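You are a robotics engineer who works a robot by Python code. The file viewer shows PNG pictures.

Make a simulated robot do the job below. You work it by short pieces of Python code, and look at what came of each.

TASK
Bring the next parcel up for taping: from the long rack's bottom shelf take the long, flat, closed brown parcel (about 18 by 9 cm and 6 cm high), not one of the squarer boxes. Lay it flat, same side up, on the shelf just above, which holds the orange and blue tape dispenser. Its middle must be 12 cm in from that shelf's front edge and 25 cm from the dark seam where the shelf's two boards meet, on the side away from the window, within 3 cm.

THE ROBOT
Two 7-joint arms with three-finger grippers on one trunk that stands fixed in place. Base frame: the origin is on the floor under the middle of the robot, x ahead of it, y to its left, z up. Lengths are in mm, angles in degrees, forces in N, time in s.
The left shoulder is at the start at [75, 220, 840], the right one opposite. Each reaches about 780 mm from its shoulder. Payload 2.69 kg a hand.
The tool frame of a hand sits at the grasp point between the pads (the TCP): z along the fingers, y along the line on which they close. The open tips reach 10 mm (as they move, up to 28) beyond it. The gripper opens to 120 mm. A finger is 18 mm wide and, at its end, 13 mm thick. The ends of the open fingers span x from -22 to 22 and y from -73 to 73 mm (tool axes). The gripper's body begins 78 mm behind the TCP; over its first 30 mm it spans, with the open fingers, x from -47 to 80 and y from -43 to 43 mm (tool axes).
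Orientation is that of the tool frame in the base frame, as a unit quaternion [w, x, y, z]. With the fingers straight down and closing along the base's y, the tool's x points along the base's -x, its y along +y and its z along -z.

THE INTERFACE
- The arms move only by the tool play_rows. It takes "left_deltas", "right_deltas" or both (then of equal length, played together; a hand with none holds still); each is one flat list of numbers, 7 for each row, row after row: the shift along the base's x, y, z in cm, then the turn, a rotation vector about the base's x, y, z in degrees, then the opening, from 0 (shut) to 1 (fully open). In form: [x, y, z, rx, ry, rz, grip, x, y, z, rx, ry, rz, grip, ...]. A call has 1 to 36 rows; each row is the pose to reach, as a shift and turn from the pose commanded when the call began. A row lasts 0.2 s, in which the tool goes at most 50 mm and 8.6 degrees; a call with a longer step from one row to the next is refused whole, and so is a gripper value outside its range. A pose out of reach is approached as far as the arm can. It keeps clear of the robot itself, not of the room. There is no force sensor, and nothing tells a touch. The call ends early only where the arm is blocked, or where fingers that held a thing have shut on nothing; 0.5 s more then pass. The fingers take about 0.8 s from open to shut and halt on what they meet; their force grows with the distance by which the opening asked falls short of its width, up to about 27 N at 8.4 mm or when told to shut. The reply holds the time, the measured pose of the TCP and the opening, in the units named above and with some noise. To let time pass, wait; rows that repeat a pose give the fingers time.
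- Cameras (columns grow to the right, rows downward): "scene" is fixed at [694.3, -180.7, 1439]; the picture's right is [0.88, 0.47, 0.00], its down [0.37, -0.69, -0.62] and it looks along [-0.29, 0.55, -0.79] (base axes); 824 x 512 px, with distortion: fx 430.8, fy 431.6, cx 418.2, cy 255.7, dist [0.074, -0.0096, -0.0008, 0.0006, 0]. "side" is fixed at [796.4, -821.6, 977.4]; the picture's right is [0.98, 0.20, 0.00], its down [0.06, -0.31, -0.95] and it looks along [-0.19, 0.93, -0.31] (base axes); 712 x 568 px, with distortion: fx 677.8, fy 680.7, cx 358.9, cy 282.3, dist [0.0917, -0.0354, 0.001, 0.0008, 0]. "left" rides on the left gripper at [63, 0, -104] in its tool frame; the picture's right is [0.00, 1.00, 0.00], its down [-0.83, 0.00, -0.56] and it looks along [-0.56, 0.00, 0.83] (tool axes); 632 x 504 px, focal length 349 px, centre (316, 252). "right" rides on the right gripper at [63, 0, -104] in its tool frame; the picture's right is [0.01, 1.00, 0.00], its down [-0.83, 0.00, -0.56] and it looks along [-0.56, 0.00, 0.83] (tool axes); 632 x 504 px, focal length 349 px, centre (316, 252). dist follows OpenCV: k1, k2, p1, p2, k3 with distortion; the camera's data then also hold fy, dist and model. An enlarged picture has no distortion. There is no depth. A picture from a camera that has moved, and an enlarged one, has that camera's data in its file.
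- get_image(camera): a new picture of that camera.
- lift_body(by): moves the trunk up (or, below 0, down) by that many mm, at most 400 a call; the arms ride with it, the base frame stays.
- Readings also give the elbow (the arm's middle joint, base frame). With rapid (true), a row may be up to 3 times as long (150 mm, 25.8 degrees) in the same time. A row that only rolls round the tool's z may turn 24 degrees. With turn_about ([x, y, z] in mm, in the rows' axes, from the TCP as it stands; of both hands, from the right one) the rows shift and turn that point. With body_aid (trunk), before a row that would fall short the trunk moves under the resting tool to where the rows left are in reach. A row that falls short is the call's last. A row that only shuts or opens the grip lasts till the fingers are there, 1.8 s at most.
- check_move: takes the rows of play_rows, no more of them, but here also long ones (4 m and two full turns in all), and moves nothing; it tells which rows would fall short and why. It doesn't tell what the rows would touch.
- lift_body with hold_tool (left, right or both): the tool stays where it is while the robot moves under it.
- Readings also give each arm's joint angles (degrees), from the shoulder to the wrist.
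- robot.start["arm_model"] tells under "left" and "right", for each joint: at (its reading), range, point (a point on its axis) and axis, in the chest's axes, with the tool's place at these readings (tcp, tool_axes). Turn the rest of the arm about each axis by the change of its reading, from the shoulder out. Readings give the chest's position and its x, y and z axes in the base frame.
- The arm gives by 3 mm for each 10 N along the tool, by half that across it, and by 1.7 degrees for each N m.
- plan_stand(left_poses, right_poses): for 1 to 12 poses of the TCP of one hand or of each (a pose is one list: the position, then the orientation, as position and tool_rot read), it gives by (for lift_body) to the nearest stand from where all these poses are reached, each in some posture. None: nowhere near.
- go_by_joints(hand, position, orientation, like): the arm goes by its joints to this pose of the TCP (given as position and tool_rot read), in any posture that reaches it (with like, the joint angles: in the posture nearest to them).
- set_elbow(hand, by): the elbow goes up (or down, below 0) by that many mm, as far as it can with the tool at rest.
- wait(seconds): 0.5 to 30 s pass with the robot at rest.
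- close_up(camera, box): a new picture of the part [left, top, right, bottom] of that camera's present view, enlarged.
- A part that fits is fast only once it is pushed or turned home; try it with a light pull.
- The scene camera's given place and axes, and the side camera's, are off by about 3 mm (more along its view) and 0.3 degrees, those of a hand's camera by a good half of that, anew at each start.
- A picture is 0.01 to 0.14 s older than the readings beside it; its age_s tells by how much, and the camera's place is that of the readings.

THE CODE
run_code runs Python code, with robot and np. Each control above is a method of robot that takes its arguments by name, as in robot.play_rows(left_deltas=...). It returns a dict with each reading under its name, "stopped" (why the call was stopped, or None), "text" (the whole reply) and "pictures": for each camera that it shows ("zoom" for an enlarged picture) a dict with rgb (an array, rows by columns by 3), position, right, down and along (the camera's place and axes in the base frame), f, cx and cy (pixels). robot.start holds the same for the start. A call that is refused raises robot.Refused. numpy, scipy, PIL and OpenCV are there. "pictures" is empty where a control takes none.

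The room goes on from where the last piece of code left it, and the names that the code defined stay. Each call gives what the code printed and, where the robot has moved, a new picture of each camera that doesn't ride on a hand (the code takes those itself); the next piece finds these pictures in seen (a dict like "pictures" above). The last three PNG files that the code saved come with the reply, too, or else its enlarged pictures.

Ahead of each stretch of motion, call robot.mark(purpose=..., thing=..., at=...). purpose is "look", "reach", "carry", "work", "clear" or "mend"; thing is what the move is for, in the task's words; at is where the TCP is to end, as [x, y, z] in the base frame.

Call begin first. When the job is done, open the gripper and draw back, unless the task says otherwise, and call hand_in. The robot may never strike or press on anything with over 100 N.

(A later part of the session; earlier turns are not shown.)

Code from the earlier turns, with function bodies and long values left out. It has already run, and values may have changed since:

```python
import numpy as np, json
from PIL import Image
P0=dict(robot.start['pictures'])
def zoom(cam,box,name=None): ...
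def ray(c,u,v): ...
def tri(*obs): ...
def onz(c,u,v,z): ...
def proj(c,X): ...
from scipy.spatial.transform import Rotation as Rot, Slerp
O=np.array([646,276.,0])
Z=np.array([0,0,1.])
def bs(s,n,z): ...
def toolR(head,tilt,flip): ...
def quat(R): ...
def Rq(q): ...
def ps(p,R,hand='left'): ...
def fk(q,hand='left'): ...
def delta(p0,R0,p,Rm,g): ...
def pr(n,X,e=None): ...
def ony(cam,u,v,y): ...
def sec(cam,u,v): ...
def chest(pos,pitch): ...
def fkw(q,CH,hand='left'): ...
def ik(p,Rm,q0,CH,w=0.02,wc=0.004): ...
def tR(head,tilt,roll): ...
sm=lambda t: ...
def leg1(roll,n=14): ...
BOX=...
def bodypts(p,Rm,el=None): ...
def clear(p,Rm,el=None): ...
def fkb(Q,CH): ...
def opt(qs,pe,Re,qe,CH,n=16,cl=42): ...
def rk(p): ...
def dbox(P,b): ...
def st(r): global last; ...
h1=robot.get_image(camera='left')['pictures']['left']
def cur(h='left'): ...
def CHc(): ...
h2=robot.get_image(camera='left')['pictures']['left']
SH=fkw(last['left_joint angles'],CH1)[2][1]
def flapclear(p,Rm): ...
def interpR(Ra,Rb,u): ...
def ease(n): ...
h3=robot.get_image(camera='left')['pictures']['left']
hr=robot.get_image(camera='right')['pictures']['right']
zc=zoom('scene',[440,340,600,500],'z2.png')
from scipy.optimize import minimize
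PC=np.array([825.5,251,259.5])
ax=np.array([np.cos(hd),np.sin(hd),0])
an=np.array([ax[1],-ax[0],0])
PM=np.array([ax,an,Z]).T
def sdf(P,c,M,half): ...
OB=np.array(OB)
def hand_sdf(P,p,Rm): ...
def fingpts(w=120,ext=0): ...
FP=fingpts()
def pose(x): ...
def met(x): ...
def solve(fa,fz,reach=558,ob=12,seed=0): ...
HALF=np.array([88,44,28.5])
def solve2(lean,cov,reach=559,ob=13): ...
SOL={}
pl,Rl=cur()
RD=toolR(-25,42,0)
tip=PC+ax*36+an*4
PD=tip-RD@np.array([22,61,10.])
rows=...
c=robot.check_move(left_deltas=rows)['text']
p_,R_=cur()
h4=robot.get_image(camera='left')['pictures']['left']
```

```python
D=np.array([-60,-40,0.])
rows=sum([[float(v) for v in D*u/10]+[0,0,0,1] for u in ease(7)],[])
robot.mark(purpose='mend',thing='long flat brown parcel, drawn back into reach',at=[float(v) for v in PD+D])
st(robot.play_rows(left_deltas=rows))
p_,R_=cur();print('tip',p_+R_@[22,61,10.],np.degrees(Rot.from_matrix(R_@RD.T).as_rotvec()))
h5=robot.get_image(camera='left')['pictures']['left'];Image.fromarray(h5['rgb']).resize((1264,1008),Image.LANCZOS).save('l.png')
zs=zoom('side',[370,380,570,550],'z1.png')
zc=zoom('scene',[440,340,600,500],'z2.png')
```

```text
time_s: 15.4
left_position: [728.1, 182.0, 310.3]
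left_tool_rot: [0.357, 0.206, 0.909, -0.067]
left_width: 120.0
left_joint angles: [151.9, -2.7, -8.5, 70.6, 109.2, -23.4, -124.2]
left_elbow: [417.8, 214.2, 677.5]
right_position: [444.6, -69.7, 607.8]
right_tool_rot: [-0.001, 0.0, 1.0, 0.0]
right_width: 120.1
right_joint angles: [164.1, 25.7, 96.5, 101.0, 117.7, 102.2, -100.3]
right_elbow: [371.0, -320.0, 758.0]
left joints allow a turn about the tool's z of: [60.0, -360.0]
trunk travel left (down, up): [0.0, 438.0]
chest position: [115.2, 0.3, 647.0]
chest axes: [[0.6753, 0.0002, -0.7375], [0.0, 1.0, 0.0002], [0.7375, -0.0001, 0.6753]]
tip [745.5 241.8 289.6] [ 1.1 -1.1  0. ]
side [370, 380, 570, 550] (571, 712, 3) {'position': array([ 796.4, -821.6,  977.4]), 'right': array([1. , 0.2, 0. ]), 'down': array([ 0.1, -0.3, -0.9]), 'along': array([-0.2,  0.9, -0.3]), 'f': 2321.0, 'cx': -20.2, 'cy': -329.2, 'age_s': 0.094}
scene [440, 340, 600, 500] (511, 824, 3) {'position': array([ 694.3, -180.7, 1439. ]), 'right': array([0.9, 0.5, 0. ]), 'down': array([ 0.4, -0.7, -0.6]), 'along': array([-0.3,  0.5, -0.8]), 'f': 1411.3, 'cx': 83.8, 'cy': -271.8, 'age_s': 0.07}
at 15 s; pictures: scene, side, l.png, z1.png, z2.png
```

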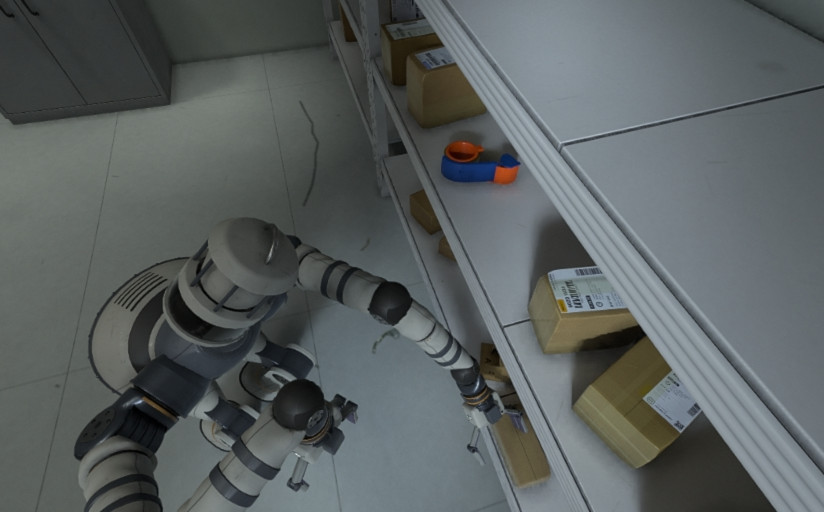

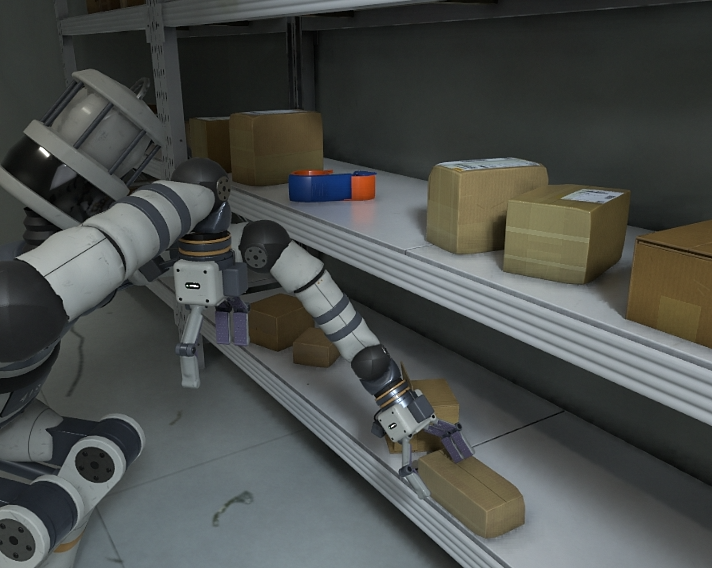

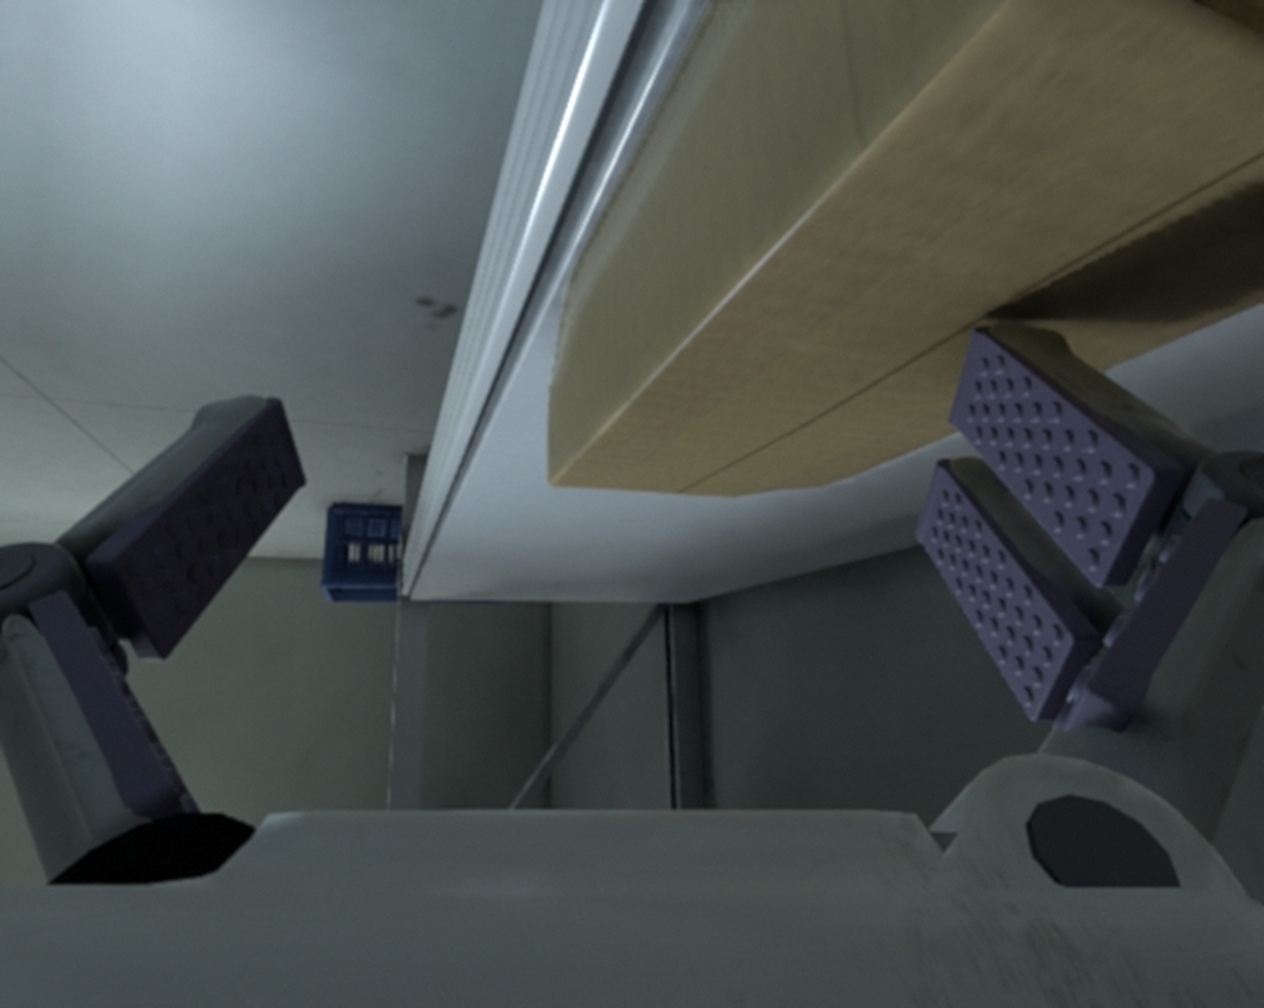

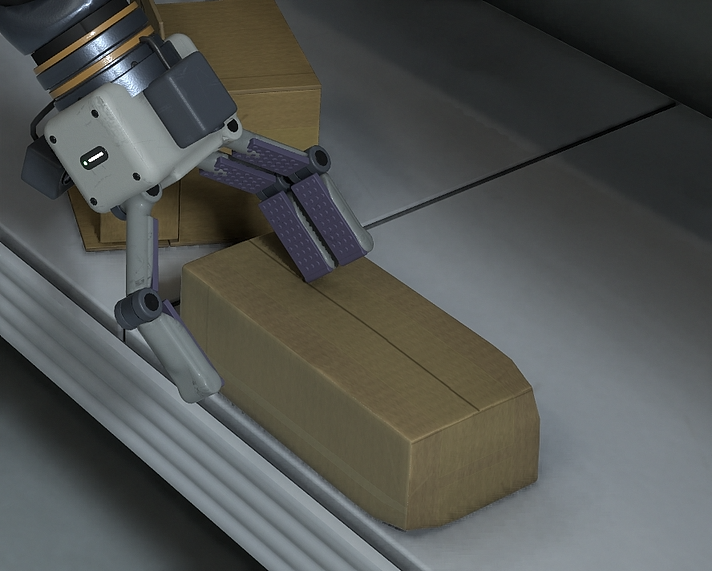

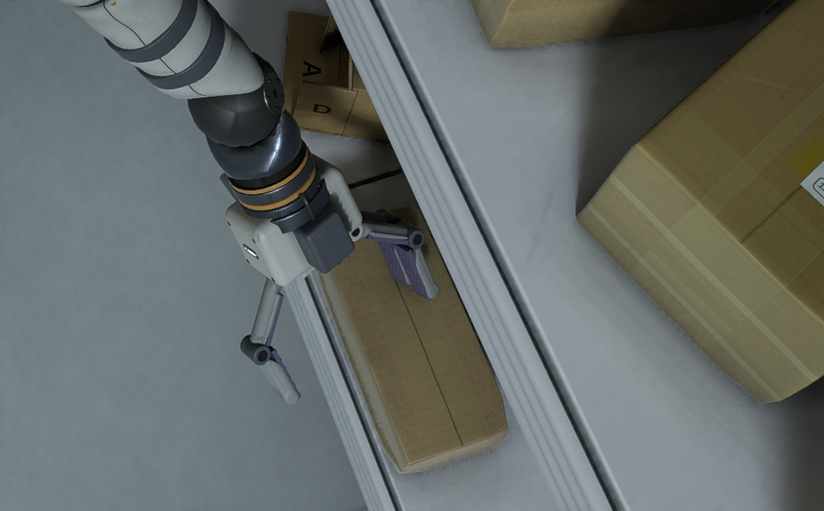

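```python
for z in (286,287.5):
    a_,b_=onz(h5,679/2,492/2,z),onz(h5,1262/2,153/2,z);print(a_,b_,np.degrees(np.arctan2(*(a_-b_)[[1,0]])))
print('side',onz(zs,479,410,292),onz(zs,251,242,292))
PC=np.array([766.5,212,258.5])
print([((onz(h5,u/2,v/2,287)-PC)@PM)[:2] for u,v in [(552,483),(860,155),(1000,8),(679,492),(1262,153),(1262,305),(1110,369)]])
def orient(head,tilt):return toolR(head,tilt,0)
for head in (-38,-36,-34):
  for off in (8,14,20):
    for tilt in (38,42):
        Rm=orient(head,tilt);best=max((min(sdf(FP@Rm.T+PC+PM@[off,b,9.5+h],PC,PM,HALF).min() for h in (0,10,20,30)),b) for b in np.arange(-6,6.1,.5))
        g=PC+PM@[off,best[1],9.5]
        print(head,off,tilt,'clr %.1f b %.1f reach %.0f ob %.0f'%(*best,np.linalg.norm(g-Rm[:,2]*220.4-SH),hand_sdf(OB,g,Rm).min()))
```

```text
[829.8 151.6 286. ] [718.5 269.9 286. ] -46.7334479404236
[824.4 153.7 287.5] [716.  268.9 287.5] -46.733447940423595
side [838.5 154.6 292. ] [717.4 280.1 292. ]
[array([-83.7, -40.6]), array([ 60.4, -40.3]), array([ 79.6, -40.1]), array([-83.9,   1.4]), array([75.6,  4.5]), array([52.9, 46.6]), array([26.8, 46.5])]
-38 8 38 clr 9.7 b 4.0 reach 567 ob 40
-38 8 42 clr 7.6 b 6.0 reach 564 ob 26
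-38 14 38 clr 9.7 b 4.0 reach 564 ob 34
-38 14 42 clr 7.6 b 6.0 reach 561 ob 23
-38 20 38 clr 9.7 b 4.0 reach 560 ob 29
-38 20 42 clr 7.6 b 6.0 reach 558 ob 19
-36 8 38 clr 8.6 b 4.0 reach 564 ob 42
-36 8 42 clr 7.2 b 5.5 reach 560 ob 29
-36 14 38 clr 8.6 b 4.0 reach 560 ob 37
-36 14 42 clr 7.2 b 5.5 reach 557 ob 26
-36 20 38 clr 8.6 b 4.0 reach 557 ob 32
-36 20 42 clr 7.2 b 5.5 reach 554 ob 22
-34 8 38 clr 7.6 b 4.5 reach 561 ob 44
-34 8 42 clr 6.0 b 6.0 reach 557 ob 32
-34 14 38 clr 7.6 b 4.5 reach 558 ob 39
-34 14 42 clr 6.0 b 6.0 reach 554 ob 28
-34 20 38 clr 7.6 b 4.5 reach 554 ob 34
-34 20 42 clr 6.0 b 6.0 reach 551 ob 24
at 15 s; pictures: none, as the robot has not moved
```

```python
PC=np.array([768.6,214.1,258.5]);hd=np.radians(134.0);ax=np.array([np.cos(hd),np.sin(hd),0]);an=np.array([ax[1],-ax[0],0]);PM=np.array([ax,an,Z]).T
RG=toolR(-35,39,0);G=PC+PM@[21,3.5,9.5];print(G,np.linalg.norm(G-RG[:,2]*220.4-SH),hand_sdf(OB,G,RG).min())
pc,Rc=PD+D,RD;PG=G+Z*54
way=[(0,.65),(.15,1.15),(.5,1.25),(.85,1.15),(1,1)]
rows=sum([delta(pc,Rc,pc+(PG-pc)*np.array([u,u,w]),interpR(Rc,RG,u),1) for u,w in way],[])
c=robot.check_move(left_deltas=rows+delta(pc,Rc,G,RG,1))['text'];print(c)
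if c.startswith('every'):
    robot.mark(purpose='reach',thing='long flat brown parcel',at=[float(v) for v in G])
    st(robot.play_rows(left_deltas=rows))
h6=robot.get_image(camera='left')['pictures']['left'];Image.fromarray(h6['rgb']).resize((1264,1008),Image.LANCZOS).save('l.png')
zs=zoom('side',[370,380,570,550],'z1.png')
```

```text
[756.5 231.6 268. ] 555.835693129056 29.332570336617948
every row is in reach
time_s: 16.7
left_position: [754.4, 231.9, 320.9]
left_tool_rot: [0.318, 0.283, 0.899, -0.105]
left_width: 120.0
left_joint angles: [142.8, 3.1, -19.5, 44.8, 76.1, -41.6, -91.5]
left_elbow: [420.7, 245.9, 629.0]
right_position: [445.1, -69.7, 607.5]
right_tool_rot: [-0.001, 0.0, 1.0, 0.0]
right_width: 120.1
right_joint angles: [164.2, 25.8, 96.5, 101.0, 117.6, 102.2, -100.3]
right_elbow: [371.0, -320.0, 758.0]
left joints allow a turn about the tool's z of: [80.0, -260.0]
trunk travel left (down, up): [0.0, 438.0]
chest position: [115.8, 0.4, 646.9]
chest axes: [[0.6748, 0.0, -0.738], [0.0, 1.0, 0.0], [0.738, 0.0, 0.6748]]
side [370, 380, 570, 550] (571, 712, 3) {'position': array([ 796.4, -821.6,  977.4]), 'right': array([1. , 0.2, 0. ]), 'down': array([ 0.1, -0.3, -0.9]), 'along': array([-0.2,  0.9, -0.3]), 'f': 2321.0, 'cx': -20.2, 'cy': -329.2, 'age_s': 0.083}
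at 17 s; pictures: scene, side, l.png, z1.png
```

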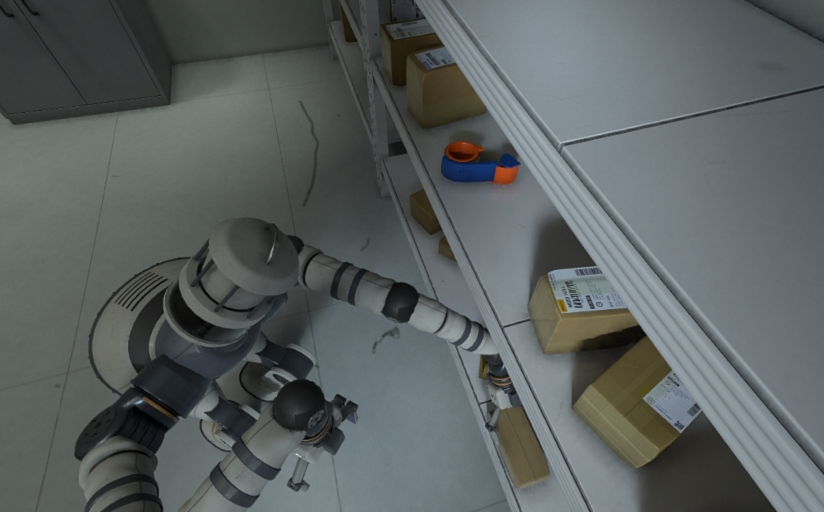

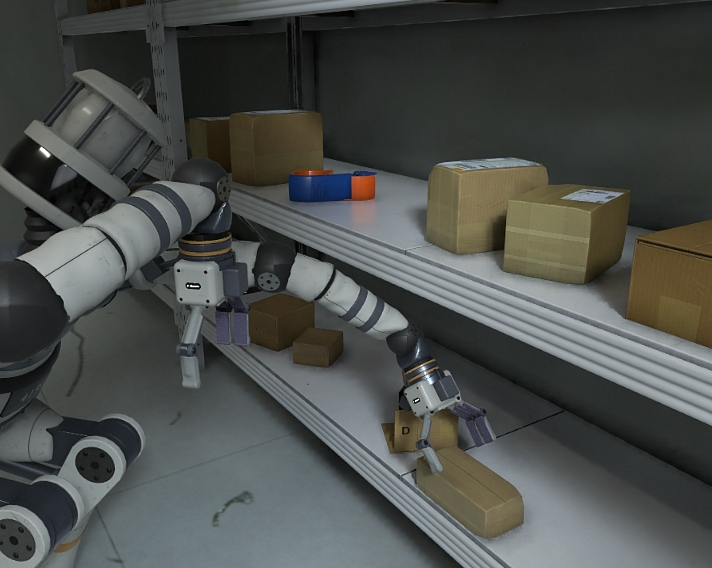

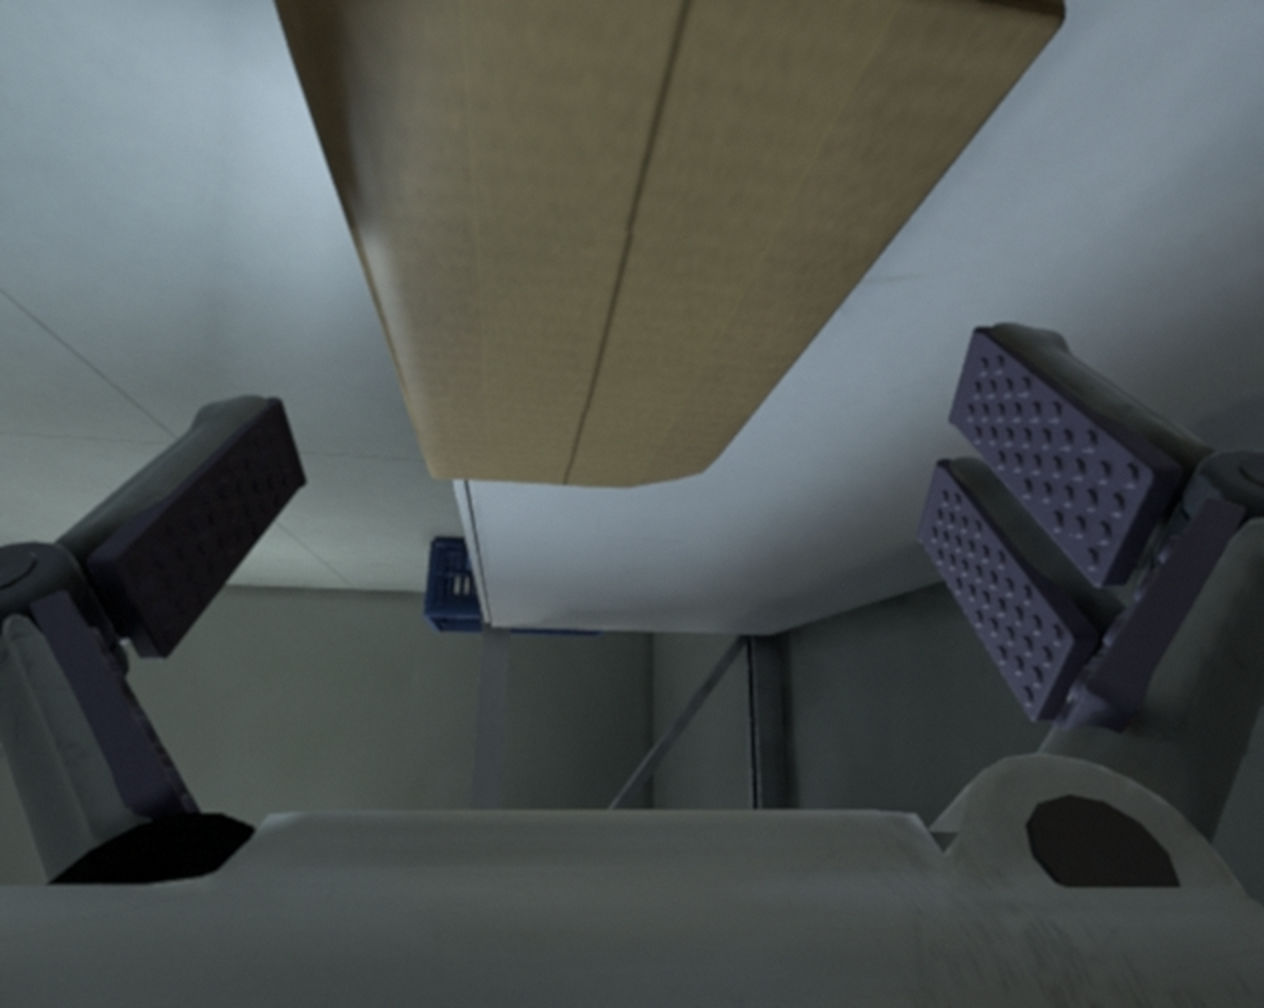

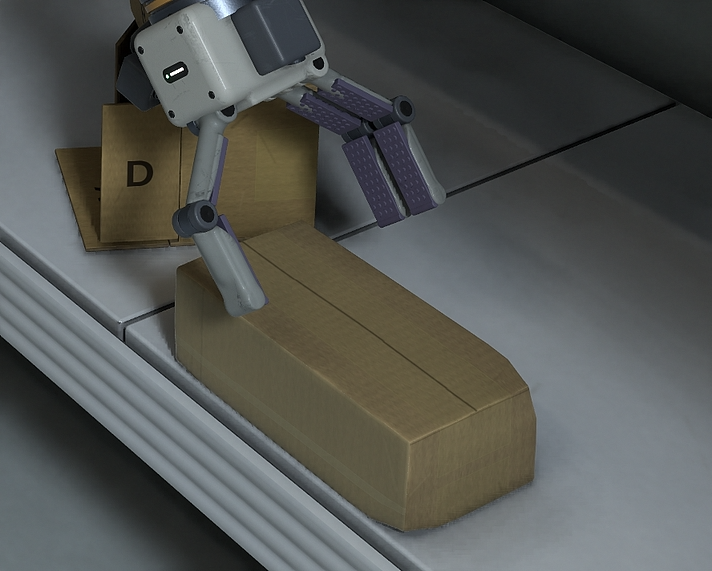

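```python
pl,Rl=cur()
E=np.array([((onz(h6,u/2,v/2,287)-PC)@PM)[:2] for u,v in [(432,476),(352,232),(275,3),(565,484),(687,3),(705,470),(862,280),(1062,22)]]);print(E)
f_=(pl+Rl@[22,59,-40.]-PC)@PM;t_=(pl+Rl@[-9,-60,10.]-PC)@PM
gb=f_[1]-np.interp(f_[0],E[5:,0],E[5:,1]);gf=np.interp(t_[0],E[:3,0],E[:3,1])-t_[1];print(f_,t_,gb,gf)
G=pl+an*(gf-gb)/2;G[2]=268;print(G,np.linalg.norm(G-Rl[:,2]*220.4-SH),hand_sdf(OB,G,Rl).min())
rows=sum([delta(pl,Rl,pl+(G-pl)*np.array([1,1,w]),Rl,1) for w in (.2,.5,.8,1)],[])+delta(pl,Rl,G,Rl,0)
c=robot.check_move(left_deltas=rows)['text'];print(c)
if c.startswith('every') and gb+gf>12 and abs(gf-gb)<12:
    robot.mark(purpose='reach',thing='long flat brown parcel',at=[float(v) for v in G])
    st(robot.play_rows(left_deltas=rows))
    h7=robot.get_image(camera='left')['pictures']['left'];Image.fromarray(h7['rgb']).save('l.png')
    zs=zoom('side',[370,380,570,550],'z1.png')
    zc=zoom('scene',[440,340,600,500],'z2.png')
```

```text
[[-87.1 -42.6]
 [ 33.6 -45.1]
 [ 71.8 -46.1]
 [-86.6   0.5]
 [ 80.3  -1.9]
 [-63.9  42.4]
 [ 37.5  41.6]
 [ 86.1  39.7]]
[75.4 52.3 79. ] [ -1.7 -54.3  60.8] 12.10761704360376 9.894391238683227
[753.6 231.1 268. ] 554.1221403097476 28.0865577183323
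every row is in reach
time_s: 19.2
left_position: [756.8, 230.6, 273.9]
left_tool_rot: [0.319, 0.286, 0.898, -0.101]
left_width: 93.4
left_joint angles: [132.2, 4.6, -19.1, 32.2, 74.7, -40.3, -88.2]
left_elbow: [416.2, 253.3, 578.5]
right_position: [444.7, -69.8, 607.7]
right_tool_rot: [-0.001, 0.0, 1.0, 0.0]
right_width: 120.1
right_joint angles: [164.1, 25.7, 96.5, 101.0, 117.6, 102.2, -100.3]
right_elbow: [371.0, -320.0, 758.0]
left joints allow a turn about the tool's z of: [80.0, -260.0]
trunk travel left (down, up): [0.0, 438.0]
chest position: [115.5, 0.3, 646.9]
chest axes: [[0.6752, 0.0002, -0.7376], [0.0, 1.0, 0.0002], [0.7376, -0.0002, 0.6752]]
side [370, 380, 570, 550] (571, 712, 3) {'position': array([ 796.4, -821.6,  977.4]), 'right': array([1. , 0.2, 0. ]), 'down': array([ 0.1, -0.3, -0.9]), 'along': array([-0.2,  0.9, -0.3]), 'f': 2321.0, 'cx': -20.2, 'cy': -329.2, 'age_s': 0.092}
scene [440, 340, 600, 500] (511, 824, 3) {'position': array([ 694.3, -180.7, 1439. ]), 'right': array([0.9, 0.5, 0. ]), 'down': array([ 0.4, -0.7, -0.6]), 'along': array([-0.3,  0.5, -0.8]), 'f': 1411.3, 'cx': 83.8, 'cy': -271.8, 'age_s': 0.067}
at 19 s; pictures: scene, side, l.png, z1.png, z2.png
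```

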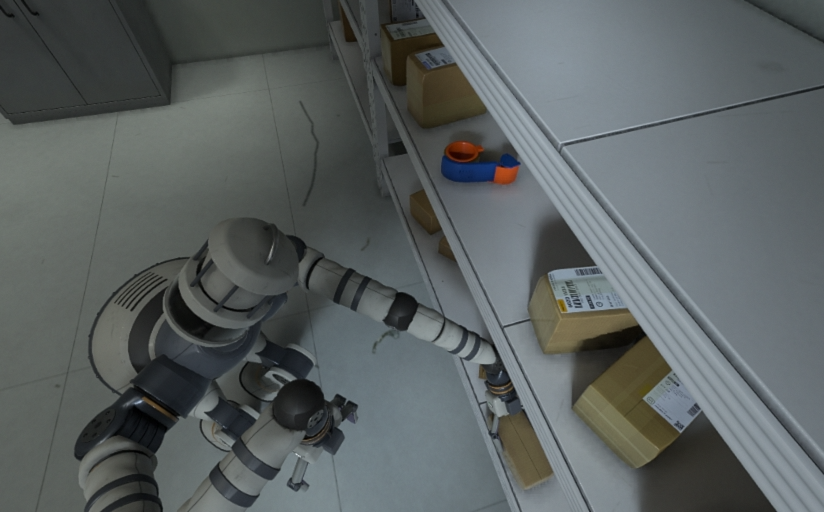

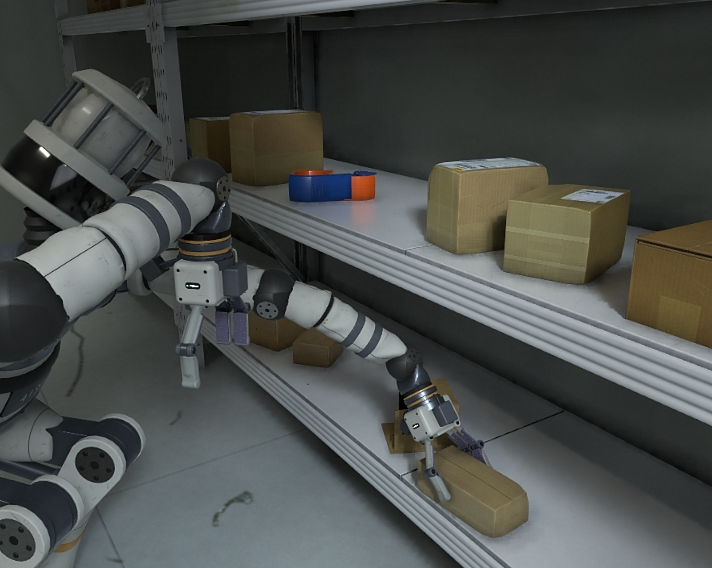

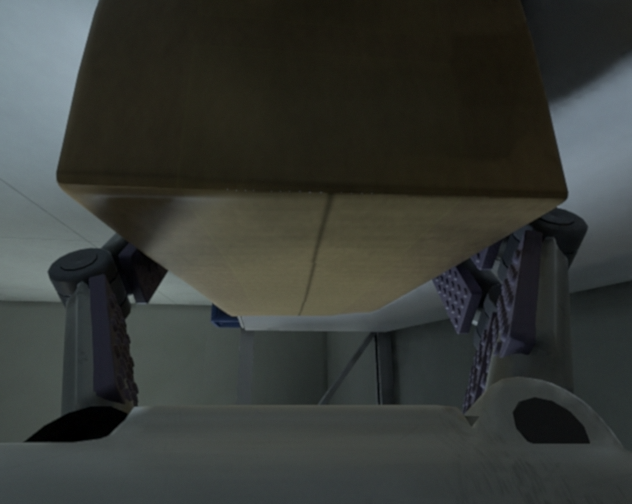

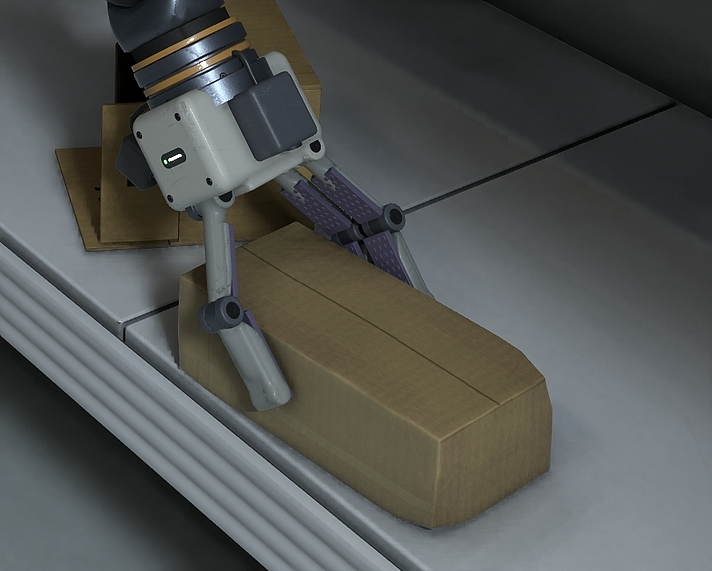

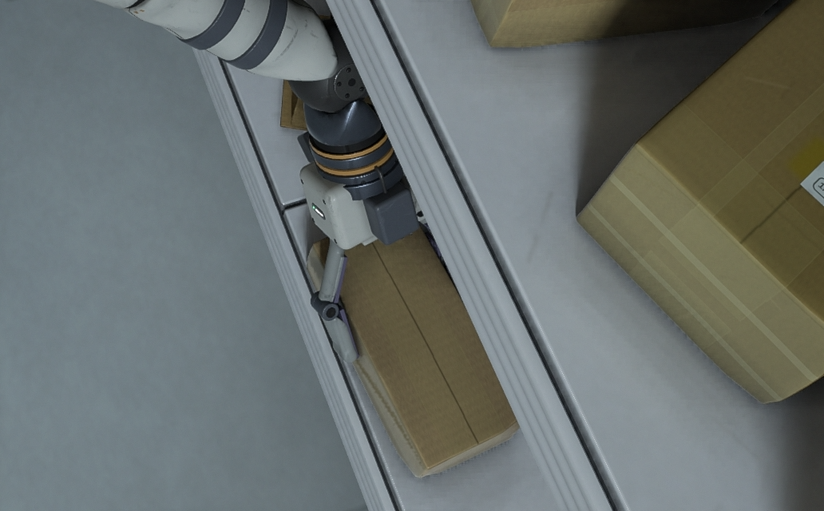

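```python
pc,Rc=G.copy(),Rl.copy();GRIP=cur()
PO=bs(-125,-125,325)
way=[(0,.22),(.04,.5),(.14,.72),(.3,.86),(.5,.94),(.7,.98),(.86,1),(.96,1),(1,1)]
rows=sum([delta(pc,Rc,pc+(PO-pc)*np.array([u,u,w]),Rc,0) for u,w in way],[])
c=robot.check_move(left_deltas=rows)['text'];print(c)
TGT=bs(250,114,670)
if c.startswith('every'):
    robot.mark(purpose='carry',thing='long flat brown parcel',at=[float(TGT[0]-15),float(TGT[1]-15),713.])
    st(robot.play_rows(left_deltas=rows))
h8=robot.get_image(camera='left')['pictures']['left'];Image.fromarray(h8['rgb']).save('l.png')
zs=zoom('side',[300,380,520,560],'z1.png')
zc=zoom('scene',[390,360,560,510],'z2.png')
```

```text
every row is in reach
time_s: 21.4
left_position: [646.5, 98.6, 325.3]
left_tool_rot: [0.318, 0.284, 0.899, -0.101]
left_width: 92.9
left_joint angles: [163.5, -9.8, -2.2, 92.7, 121.1, -25.8, -141.7]
left_elbow: [401.1, 172.1, 730.6]
right_position: [445.1, -69.7, 607.4]
right_tool_rot: [-0.001, 0.0, 1.0, 0.0]
right_width: 120.1
right_joint angles: [164.1, 25.7, 96.5, 101.0, 117.6, 102.2, -100.3]
right_elbow: [371.0, -320.0, 758.0]
left joints allow a turn about the tool's z of: [40.0, -360.0]
trunk travel left (down, up): [0.0, 438.0]
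chest position: [115.9, 0.4, 647.1]
chest axes: [[0.6745, 0.0, -0.7382], [0.0, 1.0, 0.0], [0.7382, 0.0, 0.6745]]
side [300, 380, 520, 560] (571, 712, 3) {'position': array([ 796.4, -821.6,  977.4]), 'right': array([1. , 0.2, 0. ]), 'down': array([ 0.1, -0.3, -0.9]), 'along': array([-0.2,  0.9, -0.3]), 'f': 2201.3, 'cx': 191.7, 'cy': -313.5, 'age_s': 0.066}
scene [390, 360, 560, 510] (511, 824, 3) {'position': array([ 694.3, -180.7, 1439. ]), 'right': array([0.9, 0.5, 0. ]), 'down': array([ 0.4, -0.7, -0.6]), 'along': array([-0.3,  0.5, -0.8]), 'f': 1513.9, 'cx': 215.2, 'cy': -361.8, 'age_s': 0.075}
at 21 s; pictures: scene, side, l.png, z1.png, z2.png
```

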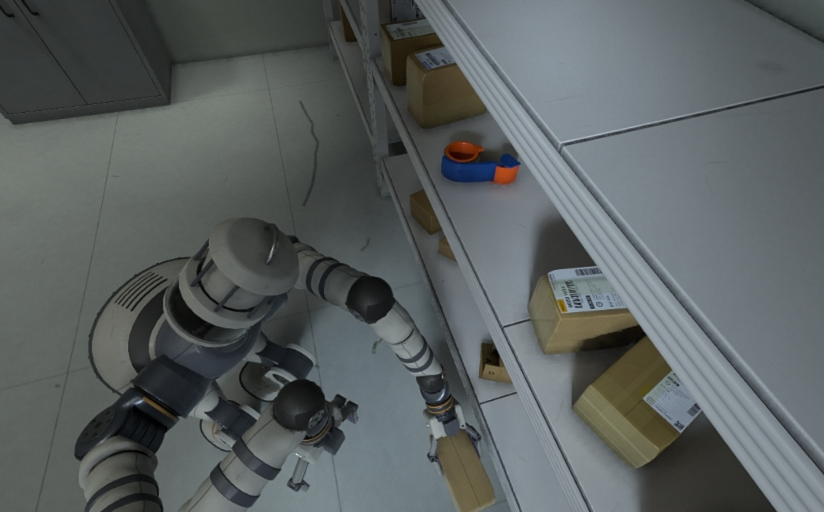

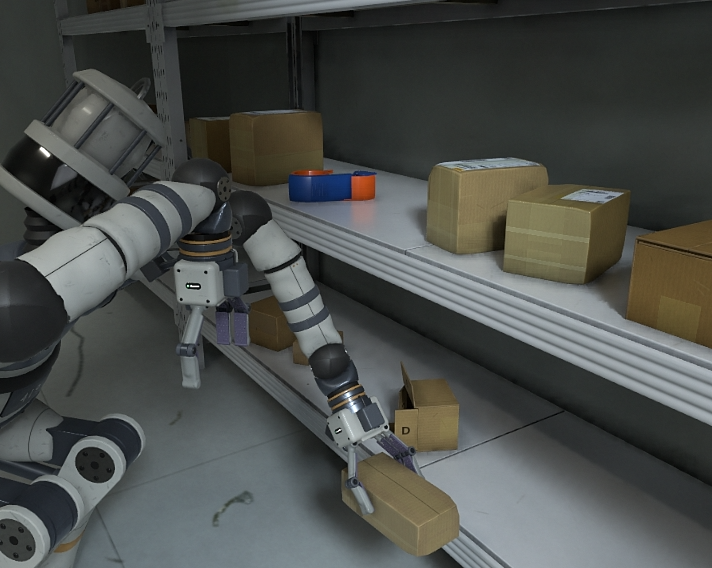

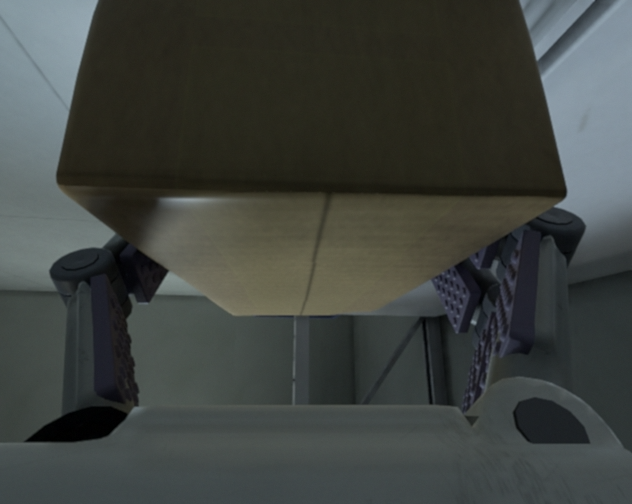

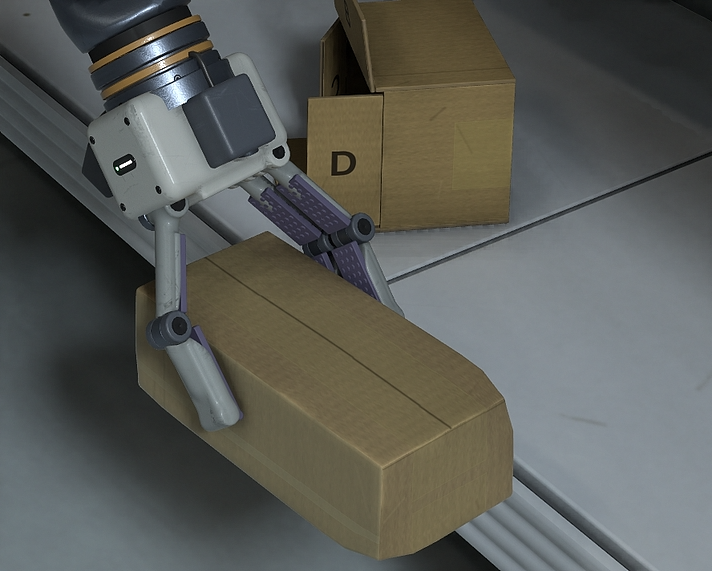

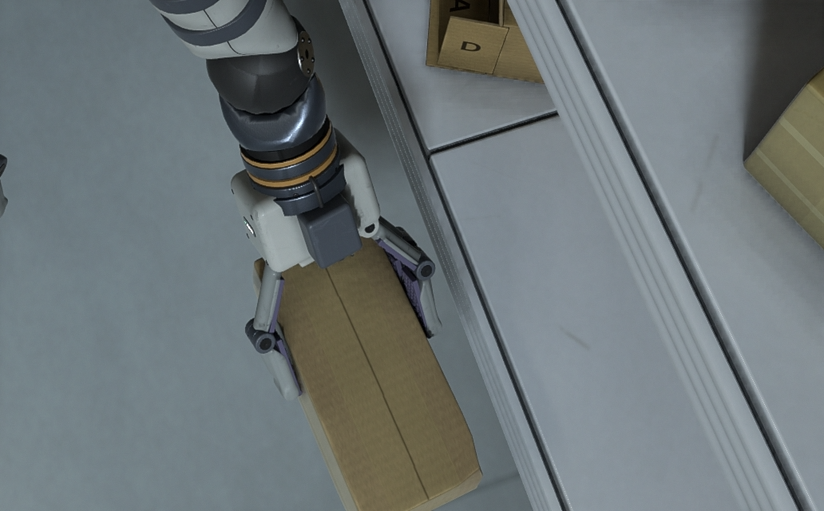

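```python
print(clear(*cur(),np.array(last['left_elbow'])))
robot.mark(purpose='carry',thing='long flat brown parcel',at=[float(TGT[0]-15),float(TGT[1]-15),713.])
st(robot.lift_body(by=400))
h9=robot.get_image(camera='left')['pictures']['left'];Image.fromarray(h9['rgb']).save('l.png')
pl,Rl=cur()
def zat(cam,X,w,name):
    u,v=proj(P0[cam],X);H,W=P0[cam]['rgb'].shape[:2];hh=w*H/W
    u=np.clip(u,w/2,W-w/2);v=np.clip(v,hh/2,H-hh/2)
    return zoom(cam,[int(u-w/2),int(v-hh/2),int(u+w/2),int(v+hh/2)],name)
zs=zat('side',pl+[15,-10,0],230,'z1.png');zc=zat('scene',pl+[15,-10,0],250,'z2.png')
```

```text
{'sh0': 77, 'sh1': 123, 'sh2': 330, 'box': 199, 'disp': 335}
time_s: 26.9
left_position: [647.8, 98.7, 723.7]
left_tool_rot: [0.319, 0.285, 0.898, -0.104]
left_width: 92.9
left_joint angles: [117.6, -4.3, 1.4, 53.8, 58.9, -21.8, -82.1]
left_elbow: [319.3, 196.0, 1061.1]
right_position: [446.1, -71.1, 1005.5]
right_tool_rot: [0.0, 0.0, 1.0, -0.002]
right_width: 120.1
right_joint angles: [135.3, 17.1, 84.5, 74.3, 114.9, 100.1, -121.9]
right_elbow: [281.9, -279.9, 1169.1]
trunk travel left (down, up): [-400.0, 38.0]
chest position: [12.5, 0.5, 1041.1]
chest axes: [[0.9544, 0.0, -0.2986], [0.0, 1.0, 0.0], [0.2986, 0.0, 0.9544]]
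side [282, 157, 512, 340] (571, 712, 3) {'position': array([ 796.4, -821.6,  977.4]), 'right': array([1. , 0.2, 0. ]), 'down': array([ 0.1, -0.3, -0.9]), 'along': array([-0.2,  0.9, -0.3]), 'f': 2106.3, 'cx': 238.5, 'cy': 389.5, 'age_s': 0.083}
scene [353, 326, 603, 481] (511, 824, 3) {'position': array([ 694.3, -180.7, 1439. ]), 'right': array([0.9, 0.5, 0. ]), 'down': array([ 0.4, -0.7, -0.6]), 'along': array([-0.3,  0.5, -0.8]), 'f': 1437.1, 'cx': 216.7, 'cy': -228.2, 'age_s': 0.091}
at 27 s; pictures: scene, side, l.png, z1.png, z2.png
```

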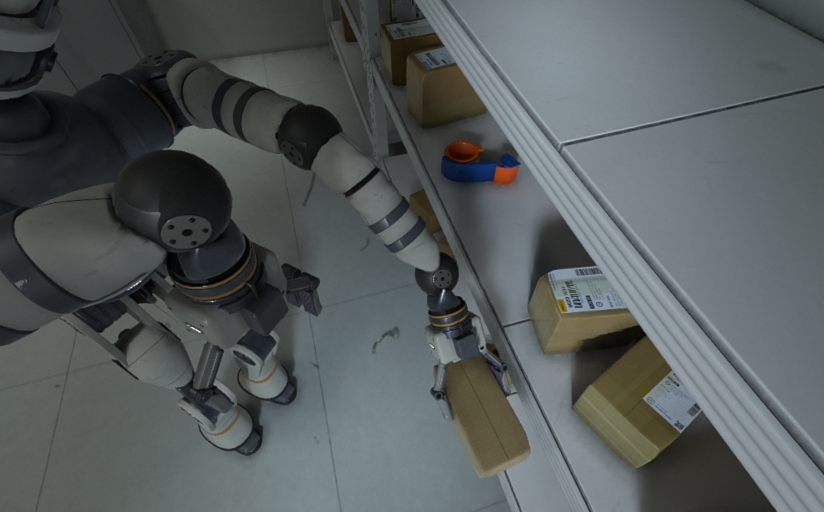

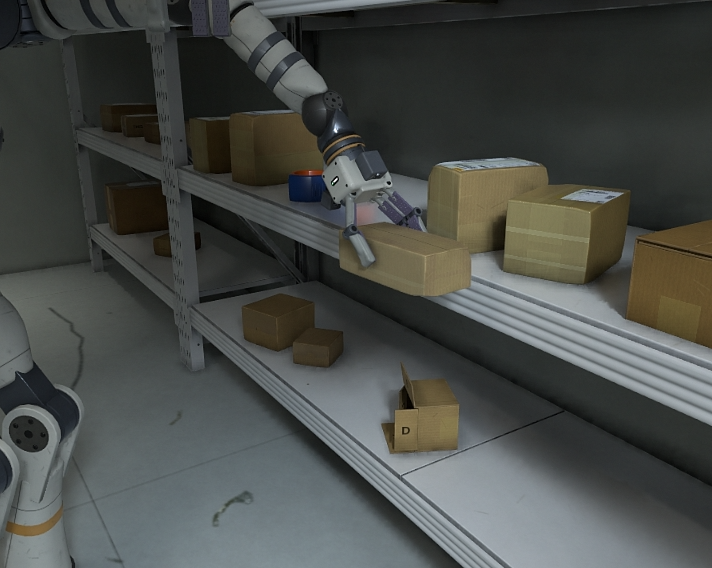

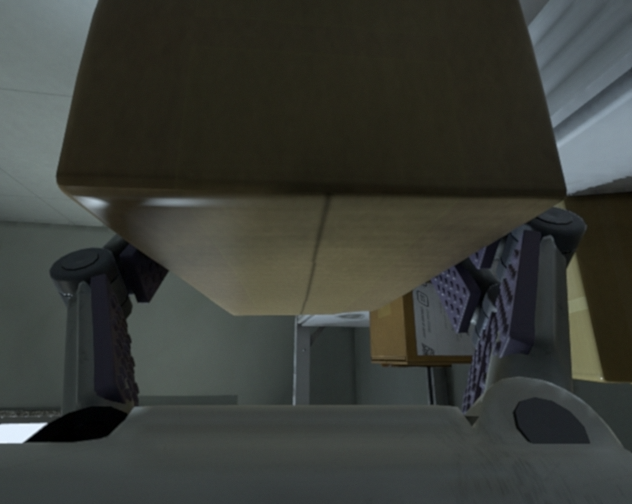

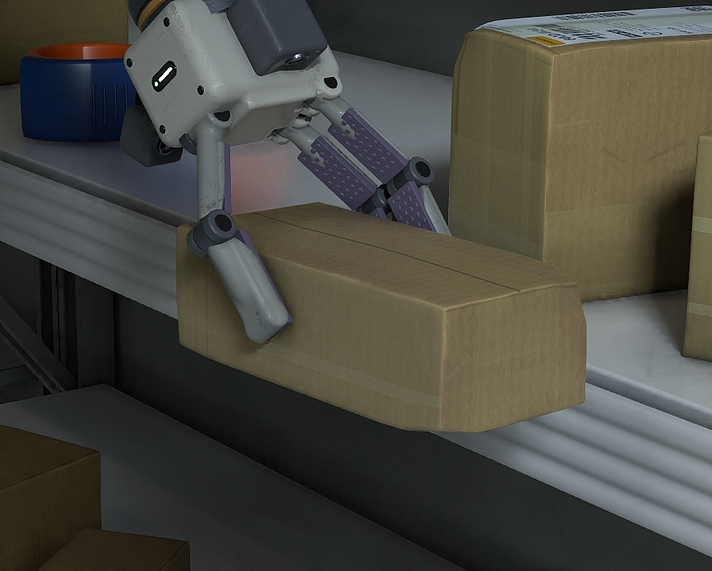

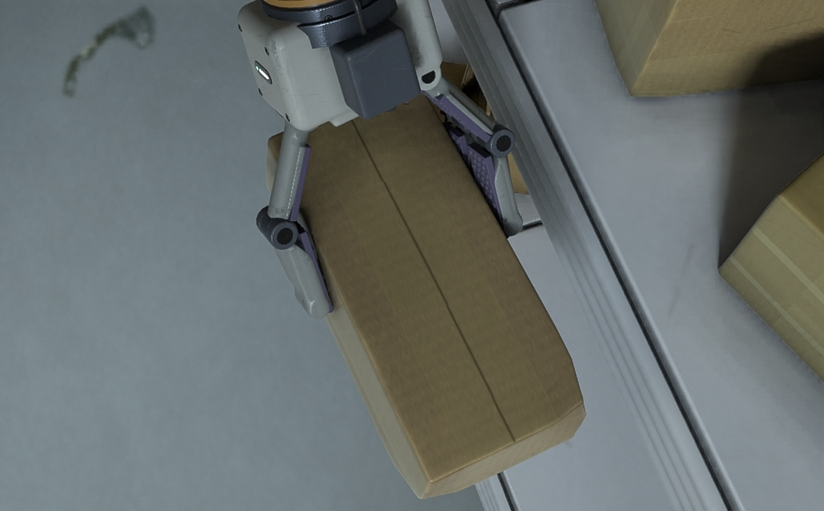

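```python
A,e1=tri((zs,255,213),(zc,352,119));Bn,e2=tri((zs,520,290),(zc,514,441));C1,e3=tri((zs,445,308),(zc,429,481));C2,e4=tri((zs,177,228),(zc,270,137));C3,e5=tri((zs,318,203),(zc,425,95))
for n_,X,e in (('A',A,e1),('B',Bn,e2),('C1',C1,e3),('C2',C2,e4),('C3',C3,e5)):print(n_,X,X-pl,e)
print('window dir',rk(O+ray(h9,15,433)[1]).round(2))
cen=(A+Bn)/2-Z*29;ph=np.degrees(np.arctan2(*(Bn-A)[[1,0]]));print(cen-pl,ph)
CT=Rl.T@(cen-pl)
d_=np.array([np.cos(np.radians(ph)),np.sin(np.radians(ph)),0]);e_=np.cross(Z,d_)
PCT=np.array([Rl.T@(cen-pl+d_*a+e_*b+Z*c) for a in np.linspace(-90,90,7) for b in(-45,0,45) for c in(-30,30)])
CH2=CHc()
for turn in (45,60,45.2-ph):
    RP=Rot.from_euler('z',turn,degrees=True).as_matrix()@Rl
    PP=TGT-RP@CT;PP[2]=715
    q,e=ik(PP,RP,np.array(last['left_joint angles']),CH2);print(turn,PP,q,round(e,1),clear(PP,RP,fkw(q,CH2)[2][3]),{k:int(dbox(PCT@RP.T+PP,b).min()) for k,b in BOX.items()})
```

```text
A [606.1 133.4 744.8] [-41.7  34.7  21.1] [0.1, 0.1]
B [737.4  27.4 743.1] [ 89.6 -71.3  19.4] [2.1, 2.1]
C1 [710.   -5.9 743.2] [  62.2 -104.6   19.5] [2.1, 2.1]
C2 [573.7 105.7 742.7] [-74.1   7.   19. ] [1.1, 1.1]
C3 [632.6 163.7 744. ] [-15.2  65.   20.3] [1.3, 1.3]
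window dir [-0.9 -0.5  0.1]
[ 23.9 -18.3  -8.7] -38.88886119550117
45 [519.1 529.1 715. ] [ 128.4   31.8  -20.5   76.2  103.7  -24.3 -120.6] 0.1 {'sh0': 457, 'sh1': 20, 'sh2': 61, 'box': 152, 'disp': 30} {'sh0': 442, 'sh1': 5, 'sh2': 306, 'box': 118, 'disp': 43}
60 [521.1 521.5 715. ] [132.1  48.5   7.6  81.5  39.   13.7 -68. ] 0.0 {'sh0': 457, 'sh1': 20, 'sh2': 70, 'box': 141, 'disp': 37} {'sh0': 442, 'sh1': 5, 'sh2': 306, 'box': 132, 'disp': 57}
84.08886119550118 [528.3 511.1 715. ] [128.1  22.6  -9.4  78.6  67.1  15.3 -46.1] 0.0 {'sh0': 457, 'sh1': 20, 'sh2': 80, 'box': 130, 'disp': 58} {'sh0': 442, 'sh1': 5, 'sh2': 306, 'box': 164, 'disp': 90}
at 27 s; pictures: none, as the robot has not moved
```

```python
turn=45.2-ph;RP=Rot.from_euler('z',turn,degrees=True).as_matrix()@Rl
PP=TGT-RP@CT;PP[2]=728
a_,b_=rk(pl),rk(PP)
ctrl=np.array([a_,[120,-135,775],[b_[0],-150,765],b_])
tt=np.linspace(0,1,200)[:,None];cv=(1-tt)**3*ctrl[0]+3*(1-tt)**2*tt*ctrl[1]+3*(1-tt)*tt**2*ctrl[2]+tt**3*ctrl[3]
ln=np.r_[0,np.cumsum(np.linalg.norm(np.diff(cv,axis=0),axis=1))];print(ln[-1])
rows=[];q=np.array(last['left_joint angles']);worst=999
for t in np.arange(1,19)/18:
    u=.3*t+.7*sm(t)
    p=bs(*[np.interp(u*ln[-1],ln,cv[:,k]) for k in range(3)]);Rm=Rot.from_euler('z',turn*u,degrees=True).as_matrix()@Rl
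    q,e=ik(p,Rm,q,CH2);c1=clear(p,Rm,fkw(q,CH2)[2][3]);c2={k:int(dbox(PCT@Rm.T+p,b).min()) for k,b in BOX.items()}
    print(rk(p),q,min(c1.values()),c2['sh1'],c2['box'],c2['disp']);worst=min(worst,min(c1.values()),c2['box'],c2['disp'],c2['sh1']+10)
    rows+=delta(pl,Rl,p,Rm,0)
c=robot.check_move(left_deltas=rows)['text'];print(c,worst)
if c.startswith('every') and worst>25:
    robot.mark(purpose='carry',thing='long flat brown parcel',at=[float(PP[0]),float(PP[1]),711.])
    st(robot.play_rows(left_deltas=rows))
    h10=robot.get_image(camera='left')['pictures']['left'];Image.fromarray(h10['rgb']).save('l.png')
    zs=zat('side',TGT+Z*40,170,'z1.png');zc=zat('scene',TGT+Z*40,200,'z2.png')
```

```text
520.6456614741425
[-114.5 -125.   726.1] [120.6  -0.7   7.2  60.7  57.3 -16.2 -85.1] 48 50 121 448
[ -97.  -125.8  729.6] [123.4   4.8  14.1  68.6  54.3  -8.5 -87.4] 52 46 119 430
[ -74.2 -126.8  734. ] [125.5  11.8  21.2  77.4  48.7   0.9 -86.9] 57 43 113 408
[ -47.  -127.9  738.8] [127.5  18.6  25.9  86.4  42.5  10.  -83.4] 63 41 100 382
[ -16.  -128.9  743.9] [129.7  24.3  27.8  95.2  37.6  18.3 -78.5] 70 40 81 354
[  18.  -129.4  748.9] [132.3  29.3  27.6 103.5  34.2  25.8 -73.5] 77 41 70 325
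[  54.4 -128.8  753.3] [135.2  33.8  26.2 111.   31.9  32.6 -68.8] 83 43 61 296
[  92.3 -125.9  756.8] [138.1  38.2  23.7 117.4  30.3  38.5 -64.8] 88 47 51 267
[ 130.6 -119.2  758.8] [141.2  42.5  20.2 122.2  29.3  43.  -61.6] 90 49 59 239
[ 167.2 -106.1  758.6] [144.3  46.5  16.  124.5  28.8  45.7 -59.3] 86 48 75 207
[198.5 -84.7 756. ] [146.6  49.3  11.8 123.6  29.2  45.9 -57.8] 75 46 73 170
[221.1 -56.4 751.4] [147.1  50.1   9.2 119.4  31.3  44.3 -56.6] 61 41 92 137
[234.9 -25.4 746.1] [145.4  48.8   8.3 113.   35.   41.6 -55.5] 51 36 115 112
[242.7   4.6 741. ] [142.5  46.3   8.2 105.6  40.1  38.5 -55. ] 46 31 132 98
[246.7  31.6 736.5] [139.2  43.2   8.   98.   46.4  35.2 -55.5] 41 26 145 90
[248.5  54.4 732.7] [135.9  40.1   7.7  90.8  53.6  32.3 -57.4] 38 23 154 88
[249.1  72.1 729.9] [133.   37.8   7.6  84.6  60.8  30.3 -60.6] 35 20 160 88
[249.2  83.9 728. ] [130.8  36.5   7.8  80.1  66.4  29.4 -63.9] 33 18 164 89
every row is in reach 28
time_s: 31.1
left_position: [527.7, 510.8, 731.4]
left_tool_rot: [0.305, -0.39, 0.858, 0.139]
left_width: 92.9
left_joint angles: [123.5, 51.5, 33.9, 80.0, 58.4, 45.2, -78.1]
left_elbow: [219.8, 437.9, 1066.3]
right_position: [446.0, -69.7, 1007.7]
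right_tool_rot: [0.002, -0.001, 1.0, -0.002]
right_width: 120.1
right_joint angles: [135.9, 17.1, 84.8, 74.4, 115.0, 100.4, -121.8]
right_elbow: [281.9, -279.9, 1169.1]
left joints allow a turn about the tool's z of: [360.0, -270.0]
trunk travel left (down, up): [-400.0, 38.0]
chest position: [12.0, 0.3, 1040.5]
chest axes: [[0.953, 0.0, -0.303], [0.0, 1.0, 0.0], [0.303, 0.0, 0.953]]
side [289, 128, 459, 263] (571, 712, 3) {'position': array([ 796.4, -821.6,  977.4]), 'right': array([1. , 0.2, 0. ]), 'down': array([ 0.1, -0.3, -0.9]), 'along': array([-0.2,  0.9, -0.3]), 'f': 2843.1, 'cx': 293.0, 'cy': 646.5, 'age_s': 0.081}
scene [407, 151, 607, 275] (511, 824, 3) {'position': array([ 694.3, -180.7, 1439. ]), 'right': array([0.9, 0.5, 0. ]), 'down': array([ 0.4, -0.7, -0.6]), 'along': array([-0.3,  0.5, -0.8]), 'f': 1785.3, 'cx': 49.3, 'cy': 431.0, 'age_s': 0.09}
at 31 s; pictures: scene, side, l.png, z1.png, z2.png
```

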